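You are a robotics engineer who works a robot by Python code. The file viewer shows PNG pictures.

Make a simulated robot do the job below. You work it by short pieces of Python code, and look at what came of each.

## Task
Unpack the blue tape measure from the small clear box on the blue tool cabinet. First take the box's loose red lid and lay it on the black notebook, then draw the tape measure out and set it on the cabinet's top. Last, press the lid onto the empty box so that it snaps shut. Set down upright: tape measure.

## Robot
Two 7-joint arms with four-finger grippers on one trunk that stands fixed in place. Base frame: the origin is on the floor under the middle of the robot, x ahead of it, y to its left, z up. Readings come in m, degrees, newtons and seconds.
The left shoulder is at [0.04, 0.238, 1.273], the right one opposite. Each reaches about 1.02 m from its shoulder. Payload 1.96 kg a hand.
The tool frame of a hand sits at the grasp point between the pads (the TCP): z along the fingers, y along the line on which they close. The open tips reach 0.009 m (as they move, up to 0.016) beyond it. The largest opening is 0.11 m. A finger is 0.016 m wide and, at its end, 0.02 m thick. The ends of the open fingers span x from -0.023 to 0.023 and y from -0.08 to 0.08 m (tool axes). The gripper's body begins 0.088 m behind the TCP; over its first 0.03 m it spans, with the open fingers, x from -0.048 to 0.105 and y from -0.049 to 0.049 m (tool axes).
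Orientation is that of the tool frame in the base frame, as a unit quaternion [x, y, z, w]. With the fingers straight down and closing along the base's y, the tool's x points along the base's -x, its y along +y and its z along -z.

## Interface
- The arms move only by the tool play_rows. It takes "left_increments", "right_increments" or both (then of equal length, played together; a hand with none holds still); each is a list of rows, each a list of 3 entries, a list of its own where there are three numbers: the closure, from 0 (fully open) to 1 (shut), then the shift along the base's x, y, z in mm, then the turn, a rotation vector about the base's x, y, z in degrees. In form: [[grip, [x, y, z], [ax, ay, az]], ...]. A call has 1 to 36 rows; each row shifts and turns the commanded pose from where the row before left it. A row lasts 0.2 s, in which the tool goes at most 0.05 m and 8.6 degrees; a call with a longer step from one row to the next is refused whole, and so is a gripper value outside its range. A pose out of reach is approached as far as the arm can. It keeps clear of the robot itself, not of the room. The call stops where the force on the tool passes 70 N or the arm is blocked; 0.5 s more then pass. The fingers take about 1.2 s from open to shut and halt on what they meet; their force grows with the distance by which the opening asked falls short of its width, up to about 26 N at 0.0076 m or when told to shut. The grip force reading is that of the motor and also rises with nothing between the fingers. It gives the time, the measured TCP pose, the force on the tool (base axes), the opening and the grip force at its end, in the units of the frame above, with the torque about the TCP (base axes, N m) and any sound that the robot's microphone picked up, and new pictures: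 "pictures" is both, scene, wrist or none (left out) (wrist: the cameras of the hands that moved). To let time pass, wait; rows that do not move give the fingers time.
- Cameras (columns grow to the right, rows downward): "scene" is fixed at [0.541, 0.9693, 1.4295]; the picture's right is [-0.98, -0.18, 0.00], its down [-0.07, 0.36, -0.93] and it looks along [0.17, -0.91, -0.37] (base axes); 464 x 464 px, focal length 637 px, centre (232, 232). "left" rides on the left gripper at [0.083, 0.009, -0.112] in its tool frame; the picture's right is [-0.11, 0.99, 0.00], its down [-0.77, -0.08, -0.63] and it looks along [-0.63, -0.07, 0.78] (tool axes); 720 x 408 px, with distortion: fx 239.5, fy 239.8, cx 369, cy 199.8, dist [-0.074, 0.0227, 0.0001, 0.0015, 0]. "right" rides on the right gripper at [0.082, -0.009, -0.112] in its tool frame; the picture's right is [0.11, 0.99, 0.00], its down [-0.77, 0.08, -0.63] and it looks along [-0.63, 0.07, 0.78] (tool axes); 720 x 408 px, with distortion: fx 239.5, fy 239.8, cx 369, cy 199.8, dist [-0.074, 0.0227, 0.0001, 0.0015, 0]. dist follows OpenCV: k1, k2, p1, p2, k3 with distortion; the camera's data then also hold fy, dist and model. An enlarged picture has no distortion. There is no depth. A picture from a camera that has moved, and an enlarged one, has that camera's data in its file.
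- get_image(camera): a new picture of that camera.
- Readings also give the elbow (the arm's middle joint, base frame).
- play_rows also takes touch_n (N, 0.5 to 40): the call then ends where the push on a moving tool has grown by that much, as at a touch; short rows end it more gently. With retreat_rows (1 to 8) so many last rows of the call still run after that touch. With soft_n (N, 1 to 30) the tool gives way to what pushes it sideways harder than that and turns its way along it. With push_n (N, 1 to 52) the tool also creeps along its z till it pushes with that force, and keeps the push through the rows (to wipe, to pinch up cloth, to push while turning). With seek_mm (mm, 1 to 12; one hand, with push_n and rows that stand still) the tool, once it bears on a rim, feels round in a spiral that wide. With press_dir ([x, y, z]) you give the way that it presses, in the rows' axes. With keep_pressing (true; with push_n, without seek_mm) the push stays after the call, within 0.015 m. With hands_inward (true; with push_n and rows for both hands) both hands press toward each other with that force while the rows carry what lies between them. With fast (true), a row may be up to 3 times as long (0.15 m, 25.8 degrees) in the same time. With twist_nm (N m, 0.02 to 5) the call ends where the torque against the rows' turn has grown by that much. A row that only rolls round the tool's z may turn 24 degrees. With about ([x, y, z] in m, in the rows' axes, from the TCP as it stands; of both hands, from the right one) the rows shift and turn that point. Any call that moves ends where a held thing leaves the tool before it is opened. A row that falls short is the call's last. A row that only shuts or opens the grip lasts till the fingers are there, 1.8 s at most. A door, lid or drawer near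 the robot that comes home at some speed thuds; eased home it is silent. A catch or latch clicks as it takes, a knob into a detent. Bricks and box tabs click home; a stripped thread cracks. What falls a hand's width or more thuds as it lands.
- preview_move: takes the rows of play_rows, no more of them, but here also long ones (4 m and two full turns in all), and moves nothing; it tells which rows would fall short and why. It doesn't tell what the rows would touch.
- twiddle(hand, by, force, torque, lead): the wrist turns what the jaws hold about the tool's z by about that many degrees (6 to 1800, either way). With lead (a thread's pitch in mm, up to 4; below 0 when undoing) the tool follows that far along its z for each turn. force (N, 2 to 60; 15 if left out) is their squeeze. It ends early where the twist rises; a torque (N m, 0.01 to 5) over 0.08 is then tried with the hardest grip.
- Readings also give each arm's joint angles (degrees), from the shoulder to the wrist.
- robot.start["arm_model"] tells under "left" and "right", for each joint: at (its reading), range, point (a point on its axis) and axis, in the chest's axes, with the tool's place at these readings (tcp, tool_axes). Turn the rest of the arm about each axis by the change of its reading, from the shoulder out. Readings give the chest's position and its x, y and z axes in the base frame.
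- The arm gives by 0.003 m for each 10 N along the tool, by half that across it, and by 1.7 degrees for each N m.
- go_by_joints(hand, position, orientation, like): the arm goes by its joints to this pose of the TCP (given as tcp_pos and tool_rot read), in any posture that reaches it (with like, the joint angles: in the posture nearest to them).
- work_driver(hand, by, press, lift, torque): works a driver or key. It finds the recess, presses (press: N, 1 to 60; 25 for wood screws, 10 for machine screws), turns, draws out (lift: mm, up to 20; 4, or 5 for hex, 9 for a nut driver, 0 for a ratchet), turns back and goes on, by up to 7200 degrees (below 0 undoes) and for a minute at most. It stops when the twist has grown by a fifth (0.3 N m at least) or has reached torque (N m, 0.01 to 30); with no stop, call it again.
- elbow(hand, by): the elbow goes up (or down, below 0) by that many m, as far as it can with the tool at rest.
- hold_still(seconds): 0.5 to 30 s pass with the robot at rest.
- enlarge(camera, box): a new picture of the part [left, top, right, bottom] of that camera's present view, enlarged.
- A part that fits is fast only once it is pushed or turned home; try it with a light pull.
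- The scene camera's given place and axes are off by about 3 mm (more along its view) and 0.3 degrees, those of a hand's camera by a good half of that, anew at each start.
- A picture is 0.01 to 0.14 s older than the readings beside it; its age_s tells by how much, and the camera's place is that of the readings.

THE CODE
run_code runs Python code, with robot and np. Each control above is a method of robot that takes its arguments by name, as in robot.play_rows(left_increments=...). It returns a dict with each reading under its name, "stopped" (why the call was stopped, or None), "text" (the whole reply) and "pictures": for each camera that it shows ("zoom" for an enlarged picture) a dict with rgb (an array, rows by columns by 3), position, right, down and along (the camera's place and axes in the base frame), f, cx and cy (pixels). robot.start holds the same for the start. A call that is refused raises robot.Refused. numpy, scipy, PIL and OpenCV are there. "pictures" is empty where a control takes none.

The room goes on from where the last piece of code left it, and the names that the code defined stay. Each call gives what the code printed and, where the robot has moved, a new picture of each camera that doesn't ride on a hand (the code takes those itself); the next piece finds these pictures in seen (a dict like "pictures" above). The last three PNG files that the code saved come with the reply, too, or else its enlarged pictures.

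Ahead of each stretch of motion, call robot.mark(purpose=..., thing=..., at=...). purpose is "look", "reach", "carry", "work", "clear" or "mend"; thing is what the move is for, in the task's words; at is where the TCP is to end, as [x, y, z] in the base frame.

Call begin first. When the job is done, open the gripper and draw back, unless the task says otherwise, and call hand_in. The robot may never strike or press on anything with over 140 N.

Request:
begin()

```text
The code runs in /workdir/runs/start0.
time: 0.0
left_tcp_pos: [0.3271, 0.1628, 1.2951]
left_tool_rot: [-0.03, 1.0, -0.001, -0.001]
left_force: [-0.5, -0.1, 0.0]
left_ft_torque: [0.04, 0.0, 0.04]
left_gripper_width: 0.1099
left_finger_force: 0.1
left_joint angles: [112.6, 38.6, -66.9, 132.3, -97.5, 129.5, -121.0]
left_elbow: [0.3686, 0.4896, 1.4263]
right_tcp_pos: [0.429, -0.1234, 1.3176]
right_tool_rot: [-0.029, 1.0, 0.0, 0.001]
right_force: [-0.2, 1.0, -0.8]
right_ft_torque: [0.0, -0.04, -0.02]
right_gripper_width: 0.1097
right_finger_force: 0.0
right_joint angles: [141.1, 31.2, -111.5, 114.4, -77.7, 98.2, -141.8]
right_elbow: [0.2975, -0.44, 1.5717]
chest position: [0.0001, -0.0003, 1.2733]
chest axes: [[1.0, 0.0, 0.0], [0.0, 1.0, 0.0], [0.0, 0.0, 1.0]]
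at 0 s; pictures: scene
```

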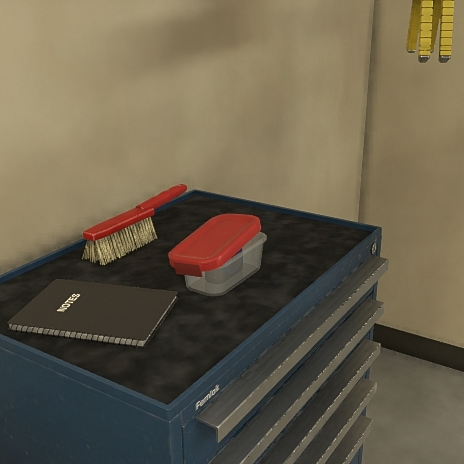

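```python
from PIL import Image
print(robot.start.keys())
print(robot.start['text'])
print(robot.start['arm_model'])
P={}
for c in ['left','right']:
    r=robot.get_image(camera=c)
    p=r['pictures'][c]
    P[c]=p
    print({k:v for k,v in p.items() if k!='rgb'})
    Image.fromarray(p['rgb']).save(c+'0.png')
r=robot.enlarge(camera='scene',box=[155,190,285,320])
p=r['pictures']['zoom'];P['z0']=p
print({k:v for k,v in p.items() if k!='rgb'},p['rgb'].shape)
Image.fromarray(p['rgb']).save('z0.png')
```

```text
dict_keys(['stopped', 'text', 'time', 'left_tcp_pos', 'left_tool_rot', 'left_force', 'left_ft_torque', 'left_gripper_width', 'left_finger_force', 'left_joint angles', 'left_elbow', 'right_tcp_pos', 'right_tool_rot', 'right_force', 'right_ft_torque', 'right_gripper_width', 'right_finger_force', 'right_joint angles', 'right_elbow', 'chest position', 'chest axes', 'pictures', 'arm_model'])
time: 0.0
left_tcp_pos: [0.3271, 0.1628, 1.2951]
left_tool_rot: [-0.03, 1.0, -0.001, -0.001]
left_force: [-0.5, -0.1, 0.0]
left_ft_torque: [0.04, 0.0, 0.04]
left_gripper_width: 0.1099
left_finger_force: 0.1
left_joint angles: [112.6, 38.6, -66.9, 132.3, -97.5, 129.5, -121.0]
left_elbow: [0.3686, 0.4896, 1.4263]
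right_tcp_pos: [0.429, -0.1234, 1.3176]
right_tool_rot: [-0.029, 1.0, 0.0, 0.001]
right_force: [-0.2, 1.0, -0.8]
right_ft_torque: [0.0, -0.04, -0.02]
right_gripper_width: 0.1097
right_finger_force: 0.0
right_joint angles: [141.1, 31.2, -111.5, 114.4, -77.7, 98.2, -141.8]
right_elbow: [0.2975, -0.44, 1.5717]
chest position: [0.0001, -0.0003, 1.2733]
chest axes: [[1.0, 0.0, 0.0], [0.0, 1.0, 0.0], [0.0, 0.0, 1.0]]
{'left': {'at': [112.64, 38.61, -66.9, 132.27, -97.49, 129.51, -121.02], 'range': [[-66.0, 170.0], [-23.0, 147.0], [-147.0, 147.0], [2.0, 144.0], [-164.0, 164.0], [-164.0, 164.0], [-172.0, 172.0]], 'point': [[0.04, 0.1611, 0.0], [0.04, 0.2383, 0.0], [0.1358, 0.3211, 0.0399], [0.3717, 0.4907, 0.1524], [0.3753, 0.3853, 0.1979], [0.3274, 0.1631, 0.2514], [0.3274, 0.163, 0.1964]], 'axis': [[0.0, -1.0, 0.0], [-0.3849, 0.0, 0.923], [-0.7212, -0.624, -0.3008], [0.58, -0.3065, -0.7548], [0.2049, 0.9516, -0.2291], [0.7139, 0.4919, 0.4984], [0.0011, 0.002, 1.0]], 'slides': [False, False, False, False, False, False, False], 'tcp': [0.3272, 0.1626, 0.0235], 'tool_axes': [[-0.9981, -0.0612, 0.0012], [-0.0612, 0.9981, -0.002], [-0.0011, -0.002, -1.0]]}, 'right': {'at': [141.12, 31.24, -111.53, 114.37, -77.72, 98.18, -141.84], 'range': [[-66.0, 170.0], [-23.0, 147.0], [-147.0, 147.0], [2.0, 144.0], [-164.0, 164.0], [-164.0, 164.0], [-172.0, 172.0]], 'point': [[0.04, -0.1611, 0.0], [0.04, -0.2383, 0.0], [0.1113, -0.3072, 0.0884], [0.297, -0.4415, 0.2993], [0.3557, -0.3431, 0.3057], [0.4292, -0.1239, 0.2725], [0.4293, -0.1239, 0.2175]], 'axis': [[0.0, -1.0, 0.0], [0.7785, 0.0, -0.6277], [0.5367, -0.5186, 0.6656], [-0.6047, 0.3138, 0.7321], [0.3146, 0.9385, -0.1424], [-0.5731, 0.6492, -0.5001], [0.0008, 0.0008, -1.0]], 'slides': [False, False, False, False, False, False, False], 'tcp':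 [0.4294, -0.1237, 0.0446], 'tool_axes': [[-0.9983, -0.0579, -0.0009], [-0.0579, 0.9983, 0.0008], [0.0008, 0.0008, -1.0]]}}
{'position': array([0.244 , 0.1658, 1.4094]), 'right': array([ 0.0456,  0.999 , -0.0015]), 'down': array([ 0.7763, -0.0345,  0.6294]), 'along': array([ 0.6286, -0.0298, -0.7772]), 'f': 239.5, 'cx': 369.0, 'cy': 199.8, 'fy': 239.8, 'dist': array([-0.074 ,  0.0227,  0.0001,  0.0015,  0.    ]), 'model': 'radial', 'age_s': 0.03}
{'position': array([ 0.3486, -0.138 ,  1.4298]), 'right': array([-1.637e-01,  9.865e-01, -1.000e-04]), 'down': array([0.7667, 0.1273, 0.6293]), 'along': array([ 0.6208,  0.1029, -0.7772]), 'f': 239.5, 'cx': 369.0, 'cy': 199.8, 'fy': 239.8, 'dist': array([-0.074 ,  0.0227,  0.0001,  0.0015,  0.    ]), 'model': 'radial', 'age_s': 0.04}
{'position': array([0.541 , 0.9693, 1.4295]), 'right': array([-0.9834, -0.1812,  0.    ]), 'down': array([-0.067 ,  0.3636, -0.9291]), 'along': array([ 0.1684, -0.9138, -0.3697]), 'f': 2275.1, 'cx': 274.8, 'cy': 149.9, 'age_s': 0.103} (464, 464, 3)
at 0 s; pictures: left0.png, right0.png, z0.png
```

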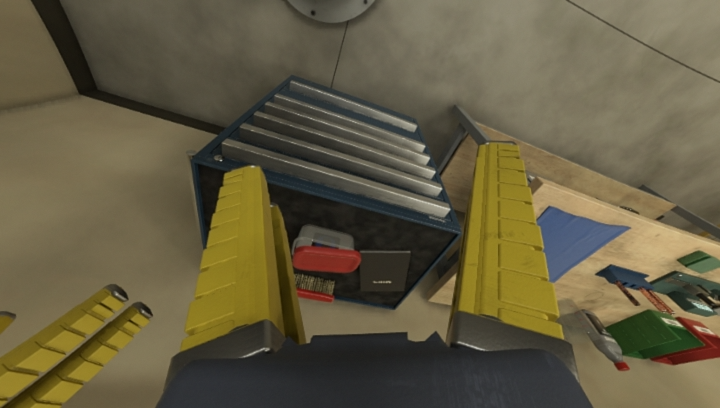

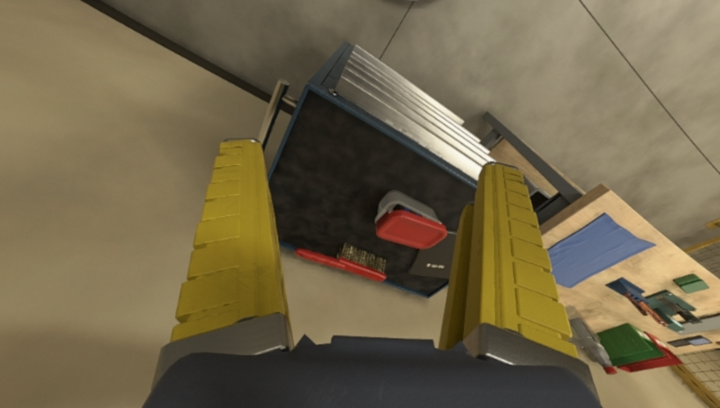

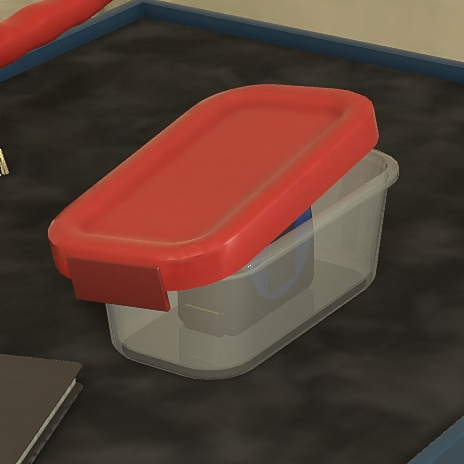

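```python
def zoom(cam,box,name):
    r=robot.enlarge(camera=cam,box=box)
    p=r['pictures']['zoom'];P[name]=p
    print(name,{k:v for k,v in p.items() if k!='rgb'},p['rgb'].shape)
    Image.fromarray(p['rgb']).save(name+'.png')
    return p
zoom('left',[280,205,380,305],'zl0')
zoom('right',[360,170,460,270],'zr0')
zoom('scene',[160,205,275,305],'z1')
```

```text
zl0 {'position': array([0.244 , 0.1658, 1.4094]), 'right': array([ 0.0456,  0.999 , -0.0015]), 'down': array([ 0.7763, -0.0345,  0.6294]), 'along': array([ 0.6286, -0.0298, -0.7772]), 'f': 962.1, 'cx': 521.2, 'cy': -21.1, 'age_s': 0.03} (411, 720, 3)
zr0 {'position': array([ 0.3486, -0.138 ,  1.4298]), 'right': array([-1.637e-01,  9.865e-01, -1.000e-04]), 'down': array([0.7667, 0.1273, 0.6293]), 'along': array([ 0.6208,  0.1029, -0.7772]), 'f': 972.9, 'cx': 190.8, 'cy': 122.0, 'age_s': 0.04} (411, 720, 3)
z1 {'position': array([0.541 , 0.9693, 1.4295]), 'right': array([-0.9834, -0.1812,  0.    ]), 'down': array([-0.067 ,  0.3636, -0.9291]), 'along': array([ 0.1684, -0.9138, -0.3697]), 'f': 2571.8, 'cx': 290.5, 'cy': 139.2, 'age_s': 0.103} (464, 464, 3)
at 0 s; pictures: zl0.png, zr0.png, z1.png
```

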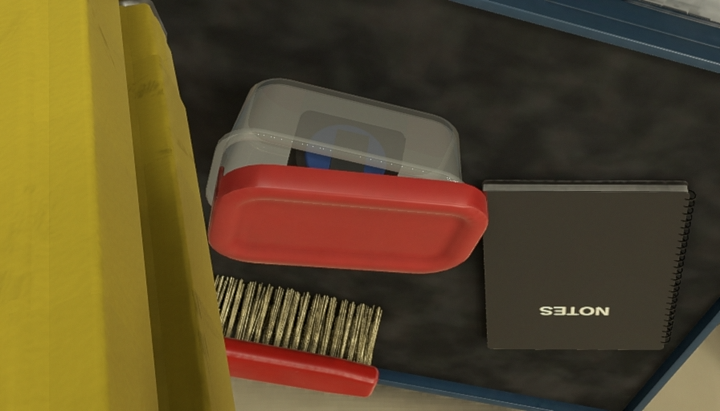

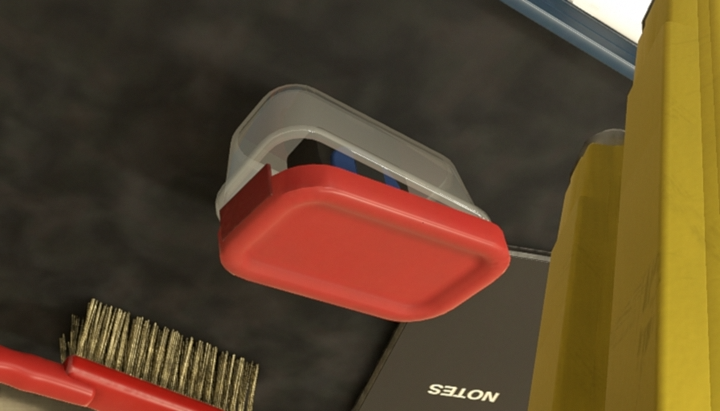

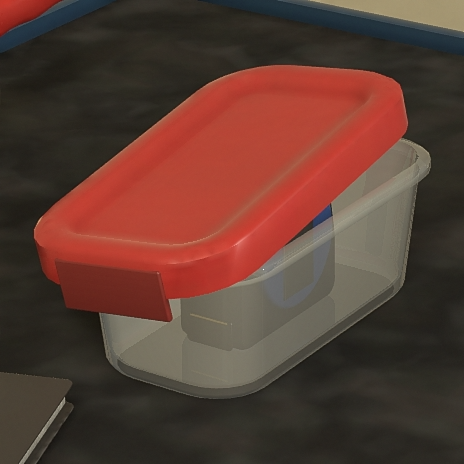

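```python
import cv2
from scipy.spatial.transform import Rotation as Rot
from scipy.optimize import least_squares
P['s0']=robot.start['pictures']['scene']
def ray(p,u,v):
    if 'dist' in p and p['dist'] is not None:
        K=np.array([[p['f'],0,p['cx']],[0,p.get('fy',p['f']),p['cy']],[0,0,1]])
        x,y=cv2.undistortPoints(np.array([[[u,v]]],float),K,np.array(p['dist']))[0,0]
    else:
        x=(u-p['cx'])/p['f'];y=(v-p['cy'])/p['f']
    d=p['along']+x*p['right']+y*p['down']
    return np.array(p['position']),d/np.linalg.norm(d)
def proj(p,X):
    X=np.atleast_2d(X)-p['position']
    c=np.stack([X@p['right'],X@p['down'],X@p['along']],1)
    if 'dist' in p and p['dist'] is not None:
        K=np.array([[p['f'],0,p['cx']],[0,p.get('fy',p['f']),p['cy']],[0,0,1]])
        return cv2.projectPoints(c,np.zeros(3),np.zeros(3),K,np.array(p['dist']))[0][:,0]
    return np.stack([p['cx']+p['f']*c[:,0]/c[:,2],p['cy']+p['f']*c[:,1]/c[:,2]],1)
def tri(obs):
    A=np.zeros((3,3));b=np.zeros(3);R=[]
    for n,u,v in obs:
        o,d=ray(P[n],u,v);M=np.eye(3)-np.outer(d,d);A+=M;b+=M@o;R.append((o,M))
    X=np.linalg.solve(A,b)
    return X,[round(float(np.linalg.norm(M@(X-o)))*1000,1) for o,M in R]
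def onz(n,u,v,z):
    o,d=ray(P[n],u,v);return o+d*(z-o[2])/d[2]
np.set_printoptions(precision=4,suppress=True,linewidth=160)
for a,b in [((178,291),(484,190)),((145,341),(692,194)),((9,323),(667,349)),((56,279),(488,349))]:
    print(tri([('s0',*a),('zl0',*b)]))
zoom('scene',[0,220,190,410],'z2')
zoom('scene',[150,150,400,430],'z3')
zoom('left',[180,130,480,330],'zl1')
```

```text
(array([0.7833, 0.1142, 0.9782]), [0.9, 0.9])
(array([0.7912, 0.2607, 0.9777]), [1.3, 1.3])
(array([0.9925, 0.2528, 0.9795]), [0.8, 0.8])
(array([0.9913, 0.1033, 0.9767]), [0.6, 0.6])
z2 {'position': array([0.541 , 0.9693, 1.4295]), 'right': array([-0.9834, -0.1812,  0.    ]), 'down': array([-0.067 ,  0.3636, -0.9291]), 'along': array([ 0.1684, -0.9138, -0.3697]), 'f': 1556.6, 'cx': 566.6, 'cy': 29.3, 'age_s': 0.103} (464, 464, 3)
z3 {'position': array([0.541 , 0.9693, 1.4295]), 'right': array([-0.9834, -0.1812,  0.    ]), 'down': array([-0.067 ,  0.3636, -0.9291]), 'along': array([ 0.1684, -0.9138, -0.3697]), 'f': 1056.3, 'cx': 160.7, 'cy': 135.9, 'age_s': 0.103} (464, 464, 3)
zl1 {'position': array([0.244 , 0.1658, 1.4094]), 'right': array([ 0.0456,  0.999 , -0.0015]), 'down': array([ 0.7763, -0.0345,  0.6294]), 'along': array([ 0.6286, -0.0298, -0.7772]), 'f': 467.8, 'cx': 443.7, 'cy': 142.7, 'age_s': 0.03} (411, 720, 3)
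at 0 s; pictures: z2.png, z3.png, zl1.png
```

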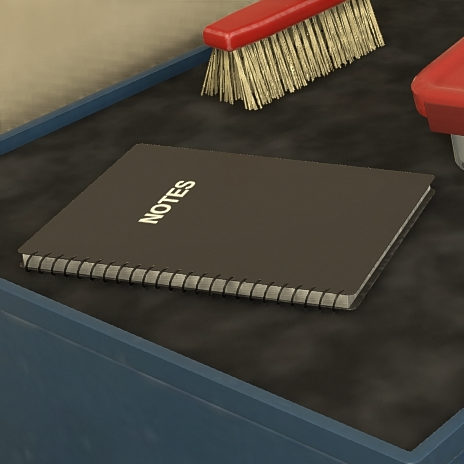

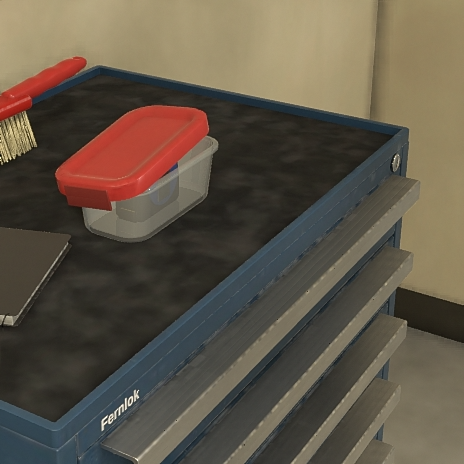

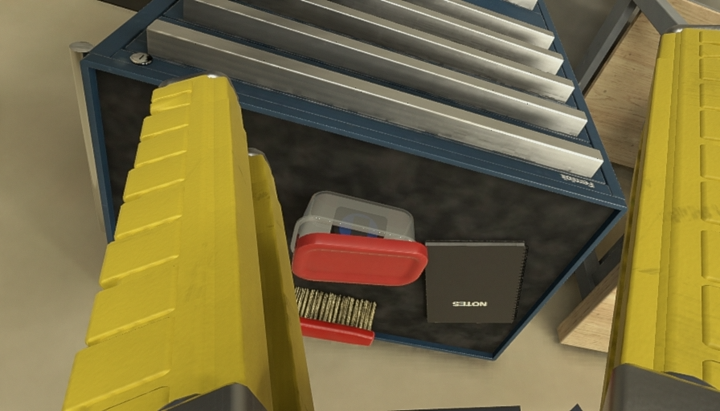

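```python
zoom('scene',[164,222,241,299],'z4')
zoom('scene',[196,208,273,285],'z5')
zoom('left',[268,215,388,283],'zl2')
zoom('right',[352,185,472,253],'zr2')
def up(name,s=2,box=None,out=None):
    im=Image.fromarray(P[name]['rgb'])
    if box: im=im.crop(box)
    im=im.resize((int(im.width*s),int(im.height*s)),Image.LANCZOS)
    if out: im.save(out)
    return im
a=up('z4');b=up('z5')
im=Image.new('RGB',(a.width*2,a.height));im.paste(a,(0,0));im.paste(b,(a.width,0));im.save('a.png')
up('zl2',2,out='b.png');up('zr2',2,out='c.png')
```

```text
z4 {'position': array([0.541 , 0.9693, 1.4295]), 'right': array([-0.9834, -0.1812,  0.    ]), 'down': array([-0.067 ,  0.3636, -0.9291]), 'along': array([ 0.1684, -0.9138, -0.3697]), 'f': 3841.0, 'cx': 409.8, 'cy': 60.3, 'age_s': 0.103} (464, 464, 3)
z5 {'position': array([0.541 , 0.9693, 1.4295]), 'right': array([-0.9834, -0.1812,  0.    ]), 'down': array([-0.067 ,  0.3636, -0.9291]), 'along': array([ 0.1684, -0.9138, -0.3697]), 'f': 3841.0, 'cx': 216.9, 'cy': 144.6, 'age_s': 0.103} (464, 464, 3)
zl2 {'position': array([0.244 , 0.1658, 1.4094]), 'right': array([ 0.0456,  0.999 , -0.0015]), 'down': array([ 0.7763, -0.0345,  0.6294]), 'along': array([ 0.6286, -0.0298, -0.7772]), 'f': 1408.1, 'cx': 607.6, 'cy': -88.8, 'age_s': 0.03} (411, 720, 3)
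zr2 {'position': array([ 0.3486, -0.138 ,  1.4298]), 'right': array([-0.1637,  0.9865, -0.0001]), 'down': array([0.7667, 0.1273, 0.6293]), 'along': array([ 0.6208,  0.1029, -0.7772]), 'f': 1418.1, 'cx': 101.1, 'cy': 90.2, 'age_s': 0.04} (411, 720, 3)
at 0 s; pictures: a.png, b.png, c.png
```

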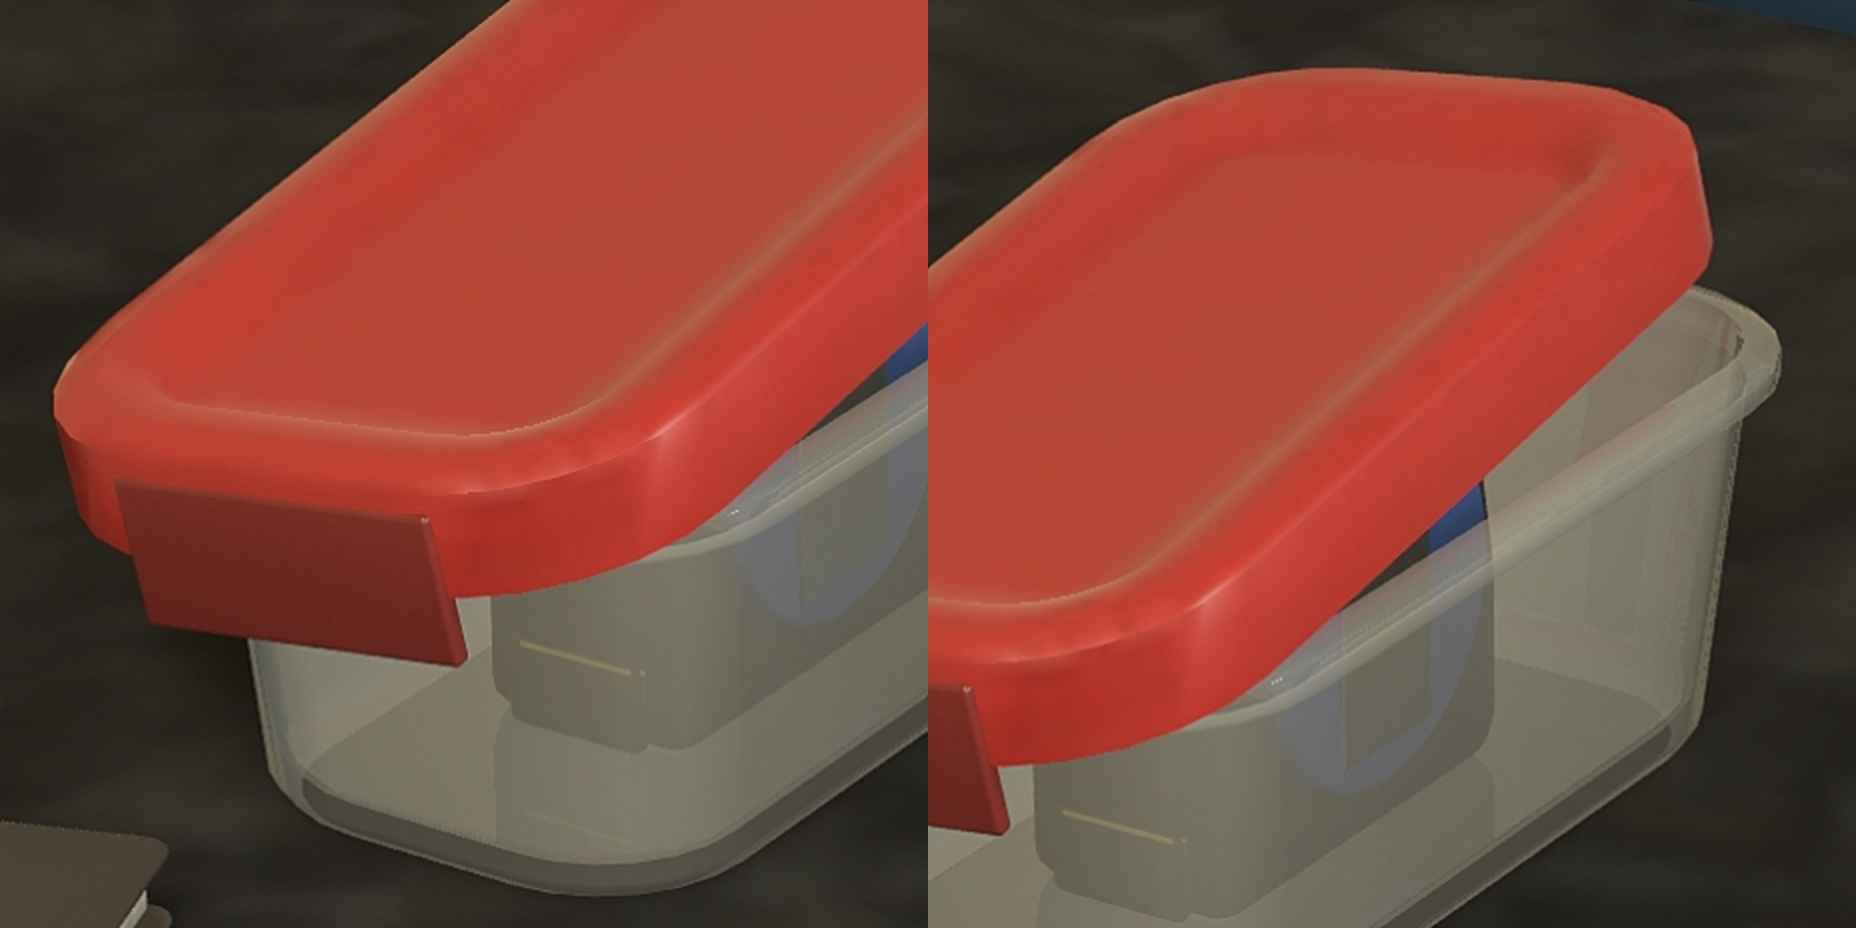

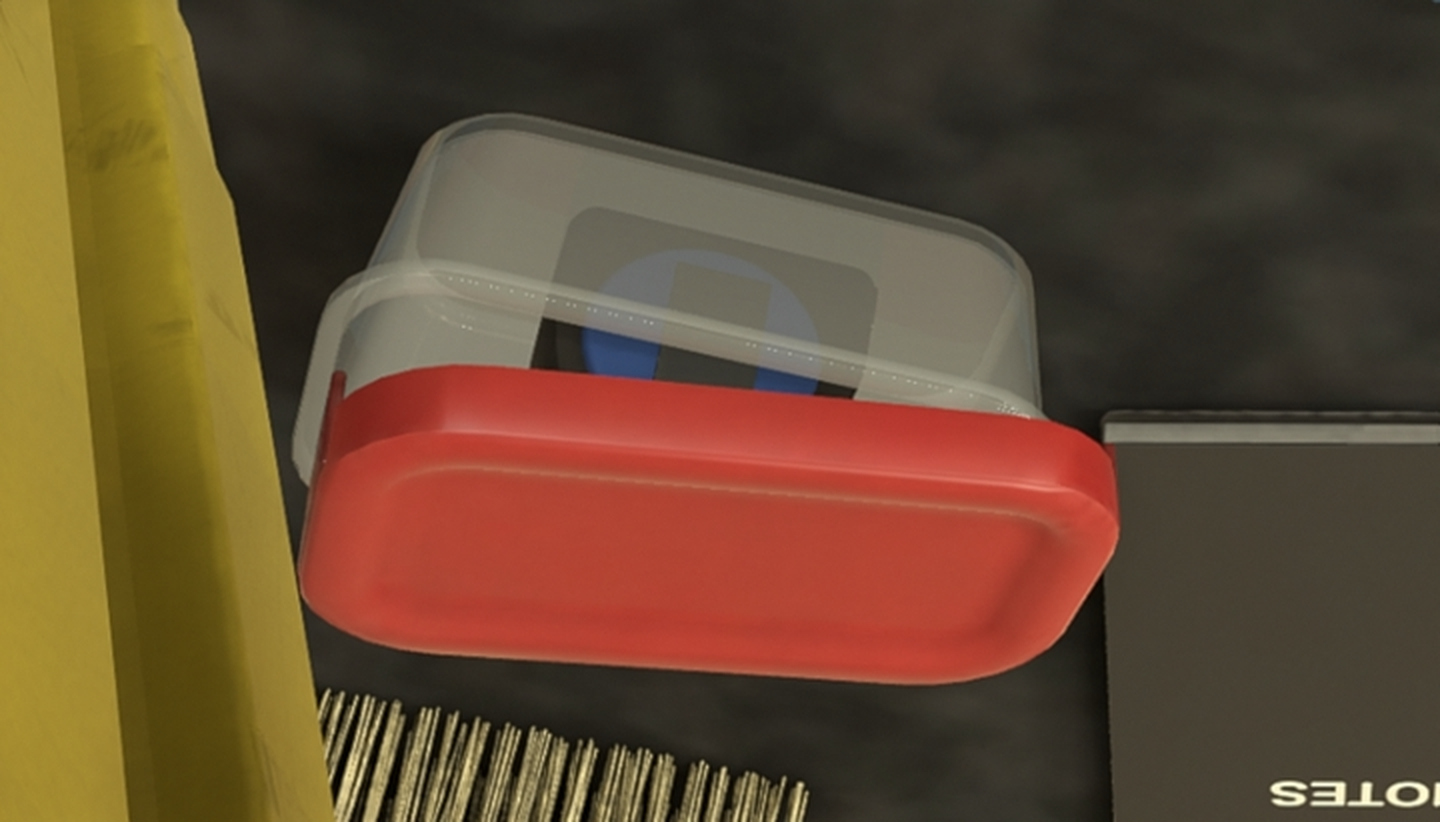

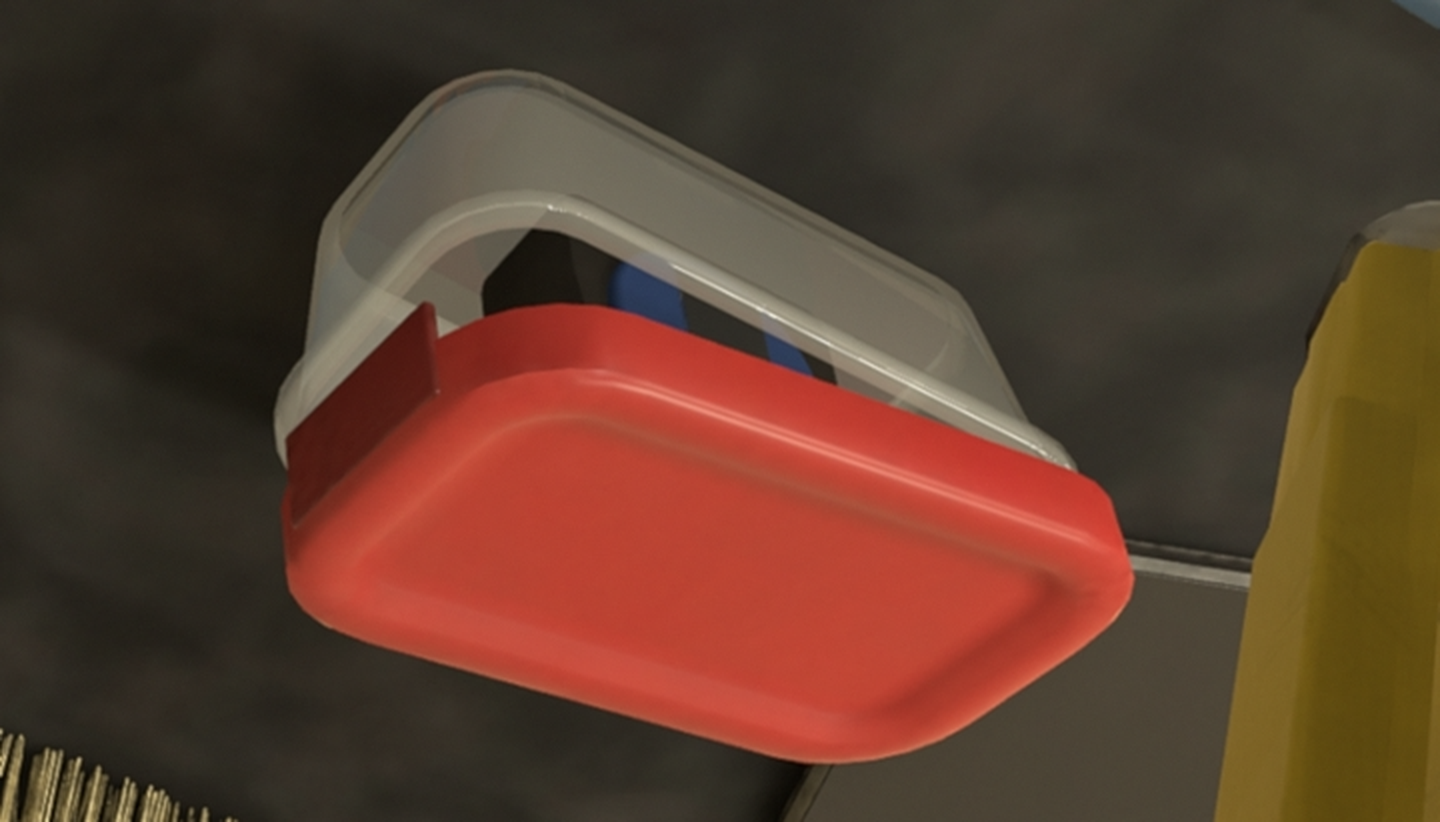

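```python
def rrect(L,W,r,z,n=8):
    pts=[]
    for k,(sx,sy) in enumerate([(1,1),(-1,1),(-1,-1),(1,-1)]):
        for a in np.linspace(0,np.pi/2,n)+k*np.pi/2:
            pts.append([sx*(L/2-r)+r*np.cos(a),sy*(W/2-r)+r*np.sin(a),z])
    return np.array(pts)
def sd_poly(pts,poly):
    # signed distance to convex polygon (positive outside)
    h=poly[cv2.convexHull(poly.astype(np.float32),returnPoints=False)[:,0]]
    a=h;b=np.roll(h,-1,0);e=b-a
    w=pts[:,None]-a[None]
    t=np.clip((w*e).sum(2)/((e*e).sum(1)+1e-12),0,1)
    d=np.linalg.norm(w-t[...,None]*e,axis=2).min(1)
    cr=e[None,:,0]*w[...,1]-e[None,:,1]*w[...,0]
    ins=(cr>=0).all(1)|(cr<=0).all(1)
    return np.where(ins,-d,d)
def redmask(rgb):
    f=rgb.astype(float)
    return ((f[...,0]>1.55*f[...,1])&(f[...,0]>1.55*f[...,2])&(f[...,0]>45)).astype(np.uint8)
def red_contour(name,seed,step=4):
    m=redmask(P[name]['rgb'])
    m=cv2.morphologyEx(m,cv2.MORPH_CLOSE,np.ones((3,3)))
    n,lab=cv2.connectedComponents(m)
    m=(lab==lab[seed[1],seed[0]]).astype(np.uint8)
    m2=cv2.resize(m*255,None,fx=4,fy=4,interpolation=cv2.INTER_LINEAR)>127
    c=max(cv2.findContours(m2.astype(np.uint8),cv2.RETR_EXTERNAL,cv2.CHAIN_APPROX_NONE)[0],key=len)[:,0].astype(float)
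    c=(c+0.5)/4
    h,w=m.shape
    c=c[(c[:,0]>2)&(c[:,1]>2)&(c[:,0]<w-2)&(c[:,1]<h-2)]
    return c[::step*4]
def pose(q):
    return np.array(q[:3]),Rot.from_euler('ZYX',q[3:6],degrees=True).as_matrix()
def lid_parts(q,s):
    L,W,r,H,hb,wf,hf,tf=s
    t,R=pose(q)
    body=np.vstack([rrect(L,W,r,0),rrect(L,W,r,H),rrect(L-.008,W-.008,r-.004,H+hb)])
    out=[body]
    for sg in (1,-1):
        out.append(np.array([[sg*(L/2+dx),y,z] for dx in (0,tf) for y in (-wf/2,wf/2) for z in (-hf,H-.002)]))
    return [x@R.T+t for x in out]
C={'z1':red_contour('z1',(230,160)),'zl2':red_contour('zl2',(350,280)),'zr2':red_contour('zr2',(350,280))}
def lres(q,s,C):
    parts=lid_parts(q,s);res=[]
    for n,c in C.items():
        p=P[n];sc=np.dot(np.array(q[:3])-p['position'],p['along'])/p['f']*1000
        res.append(np.min([sd_poly(c,proj(p,x)) for x in parts],0)*sc)
    return np.concatenate(res)
print(tri([('z1',230,160),('zl2',350,280),('zr2',350,280)]))
x0=np.array([0.72,0.05,1.04,70,10,0, .16,.09,.02,.014,.002,.05,.006,.002])
sol=least_squares(lambda x:lres(x[:6],x[6:],C),x0,x_scale=[.01]*3+[5]*3+[.01]*8,loss='soft_l1',f_scale=0.5)
print(sol.x,np.sqrt(np.mean(sol.fun**2)))
lidq,lids=sol.x[:6],sol.x[6:]
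def overlay(name,curves,s=2,col=(0,255,0),closed=True):
    im=np.array(up(name,s)).copy()
    for c in curves:
        uv=proj(P[name],c)*s-0.5
        cv2.polylines(im,[np.round(uv*16).astype(np.int32)],closed,col,1,cv2.LINE_AA,4)
    return Image.fromarray(im)
def lid_curves(q,s):
    pr=lid_parts(q,s)
    return [pr[0][:32],pr[0][32:64],pr[1][[4,5,7,6]],pr[2][[4,5,7,6]]]
for n,o in zip(C,'abc'): overlay(n,lid_curves(lidq,lids)).save(o+'.png')
```

```text
(array([0.7406, 0.0296, 1.0387]), [1.6, 2.6, 2.1])
[ 0.7408  0.0317  1.0237 70.0823  7.6515  8.3914  0.1658  0.0941  0.0278  0.0191 -0.0138  0.0516  0.0069  0.0025] 1.2917556791514506
at 0 s; pictures: a.png, b.png, c.png
```

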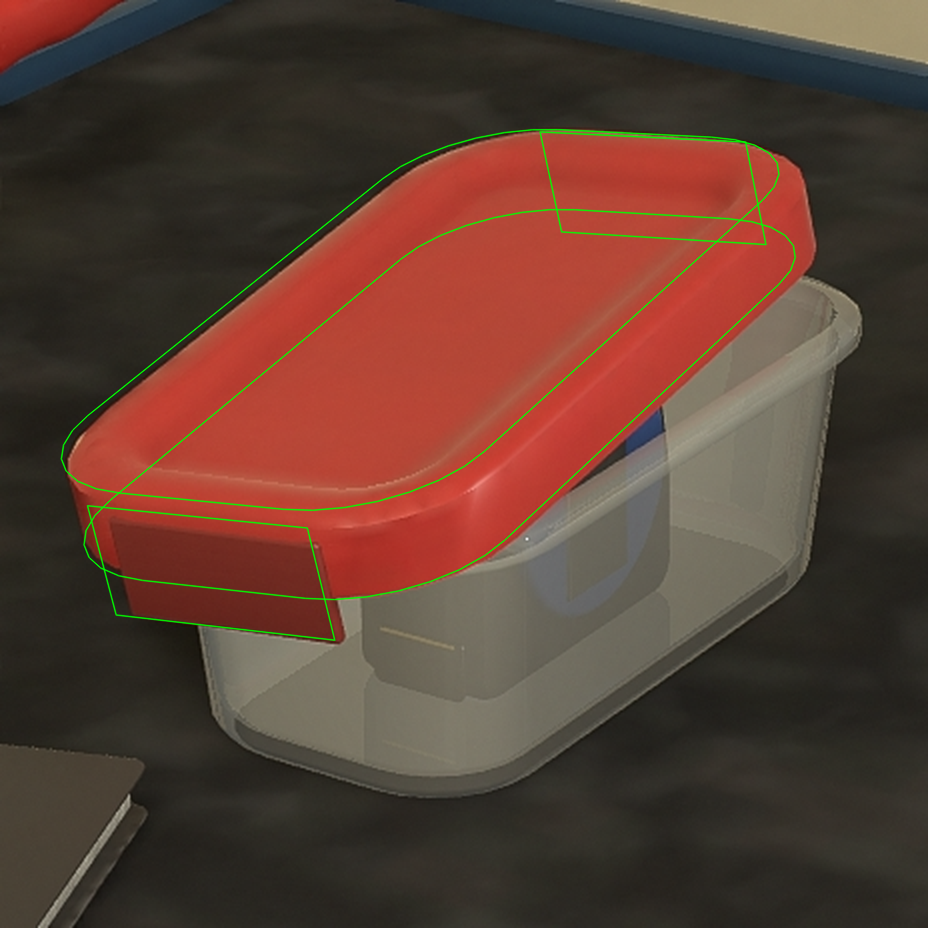

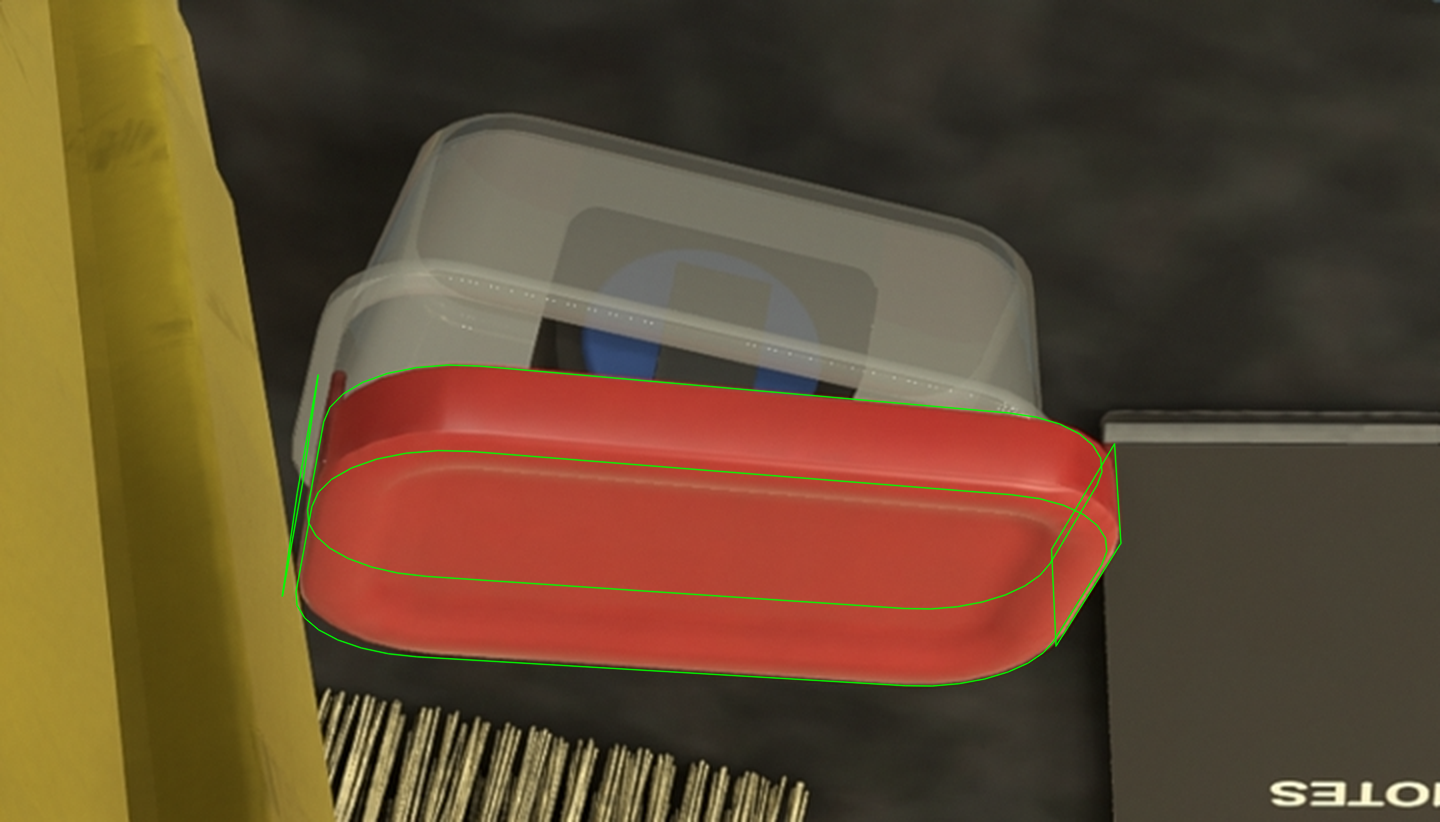

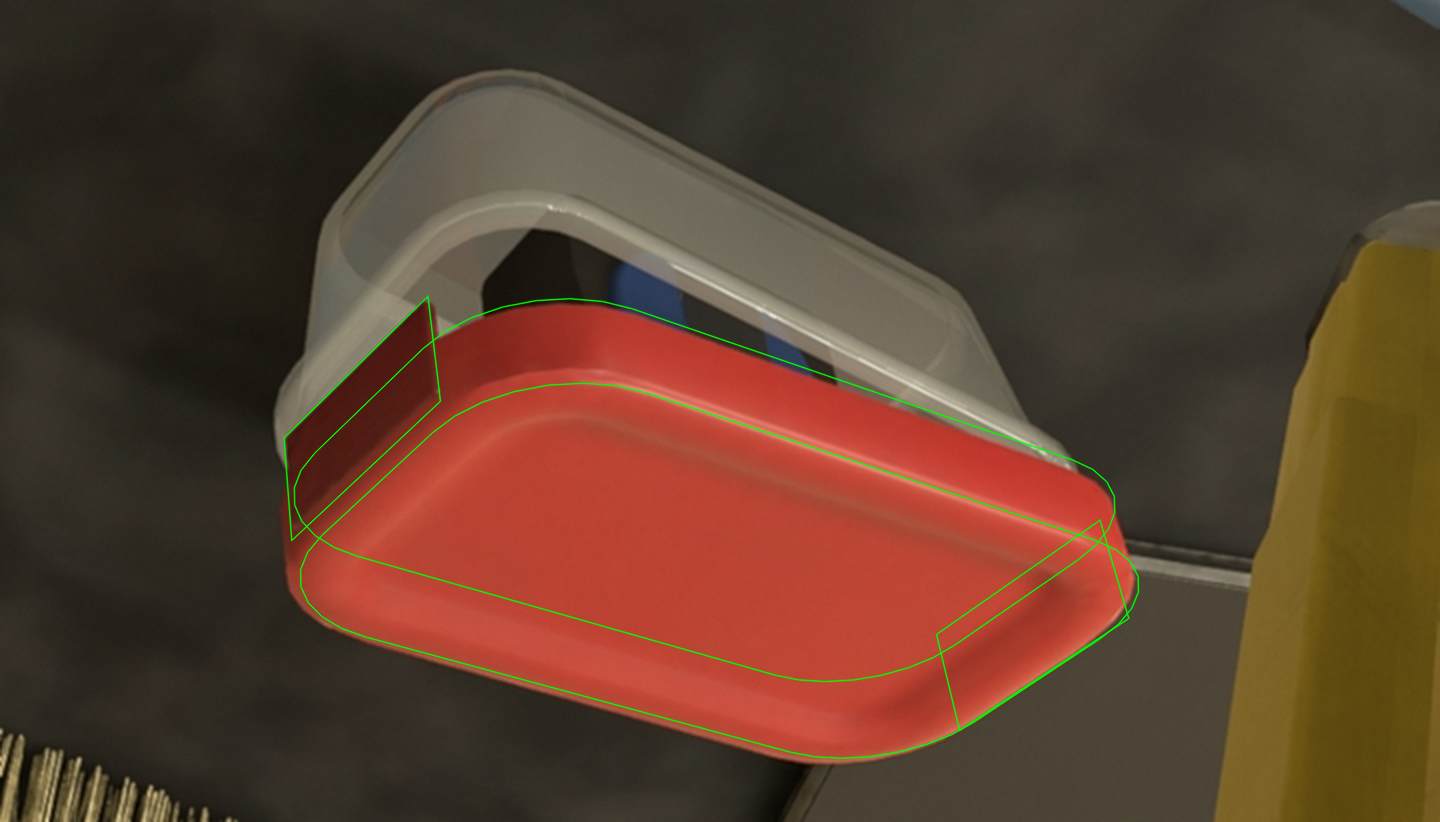

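```python
CAM={'z1':'scene','z0':'scene','z2':'scene','z3':'scene','z4':'scene','z5':'scene','s0':'scene','zl0':'left','zl1':'left','zl2':'left','left':'left','zr0':'right','zr2':'right','right':'right'}
CI={'scene':0,'left':1,'right':2}
def corr(n,cc):
    p=dict(P[n]);c=cc[6*CI[CAM[n]]:][:6]
    A=np.stack([p['right'],p['down'],p['along']],1)
    p['position']=p['position']+A@c[:3]
    A=A@Rot.from_rotvec(c[3:],degrees=True).as_matrix()
    p['right'],p['down'],p['along']=A.T
    return p
csig=np.array([.002,.002,.004,.25,.25,.25]+[.0012,.0012,.002,.15,.15,.15]*2)
def silres(parts,C,cc):
    res=[]
    cen=parts[0].mean(0)
    for n,c in C.items():
        p=corr(n,cc);sc=np.dot(cen-p['position'],p['along'])/p['f']*1000
        res.append(np.min([sd_poly(c,proj(p,x)) for x in parts],0)*sc)
    return np.concatenate(res)
def box_parts(q,s):
    x,y,z,yaw=q
    Lb,Wb,rb,Hh,tap,fl,ft=s
    t,R=pose([x,y,z,yaw,0,0])
    body=np.vstack([rrect(Lb-.004,Wb-.004,rb-.002,0),rrect(Lb,Wb,rb,.004),rrect(Lb+2*tap,Wb+2*tap,rb+tap,Hh-ft)])
    e=tap+fl
    rim=np.vstack([rrect(Lb+2*e,Wb+2*e,rb+e,Hh-ft),rrect(Lb+2*e,Wb+2*e,rb+e,Hh)])
    return [body@R.T+t,rim@R.T+t]
BC={'z4':np.array([(249,645),(258,710),(267,772),(300,822),(350,848),(430,870),(520,890),(600,897),(680,886),(740,862),(830,800),(920,738)])/2,
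'z5':(np.array([(1440,925),(1550,847),(1660,768),(1698,728),(1712,620),(1728,510),(1741,425),(1775,388),(1781,350),(1765,320),(1715,292)])-[928,0])/2,
'zl2':np.array([(293,440),(308,375),(325,310),(345,281),(372,255),(395,205),(420,155),(450,125),(500,113),(550,118),(700,154),(850,190),(960,218),(1005,242),(1030,275),(1036,340),(1041,405)])/2,
'zr2':np.array([(275,420),(283,382),(305,345),(313,285),(322,230),(345,192),(390,140),(430,97),(470,75),(510,69),(550,77),(650,127),(800,203),(930,270),(965,297),(995,358),(1024,418),(1060,443)])/2}
def bounded_lid(x): 
    s=np.array(x);return s
def F(x):
    cc=x[:18];lq=x[18:24];ls=x[24:32];bq=x[32:36];bs=x[36:43]
    return np.concatenate([silres(lid_parts(lq,ls),C,cc)*0.7,silres(box_parts(bq,bs),BC,cc)*2,cc/csig,[(ls[4]-.002)/.0005,(ls[7]-.002)/.0005,(bs[6]-.004)/.001]])
x0=np.r_[np.zeros(18),0.74,0.03,1.025,70,8,8,.165,.094,.024,.015,.002,.05,.007,.002, .735,.02,.967,68, .14,.07,.018,.058,.004,.004,.004]
xs=np.r_[csig,[.003]*3,[1]*3,[.003]*8,[.003]*3,1,[.003]*7]
sol=least_squares(F,x0,x_scale=xs,loss='soft_l1',f_scale=2,max_nfev=40)
x=sol.x;cc=x[:18];lidq=x[18:24];lids=x[24:32];boxq=x[32:36];boxs=x[36:43]
print(cc.reshape(3,6),lidq,lids,boxq,boxs,np.sqrt(np.mean(sol.fun**2)),sep='\n')
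def overlay(name,curves,s=2,col=(0,255,0),closed=True):
    im=np.array(up(name,s)).copy()
    for c in curves:
        uv=proj(corr(name,cc),c)*s-0.5
        cv2.polylines(im,[np.round(uv*16).astype(np.int32)],closed,col,1,cv2.LINE_AA,4)
    return Image.fromarray(im)
def box_curves(q,s):
    b,r=box_parts(q,s);return [b[:32],r[:32],r[32:]]
for n,o in zip(C,'abc'): overlay(n,lid_curves(lidq,lids)+box_curves(boxq,boxs)).save(o+'.png')
```

```text
[[-0.0002  0.0003  0.0011 -0.0994 -0.3214  0.3624]
 [-0.0003  0.0002 -0.0018  0.015  -0.0752 -0.0095]
 [ 0.0003 -0.0001  0.0014  0.0119 -0.0547 -0.0282]]
[ 0.7448  0.0314  1.0226 69.3236  7.7224  7.7663]
[0.1672 0.0977 0.0278 0.0167 0.0018 0.05   0.0088 0.0015]
[ 0.735   0.0245  0.962  67.6543]
[0.1452 0.0742 0.0226 0.0587 0.0051 0.0046 0.0043]
0.30507790227632603
at 0 s; pictures: a.png, b.png, c.png
```

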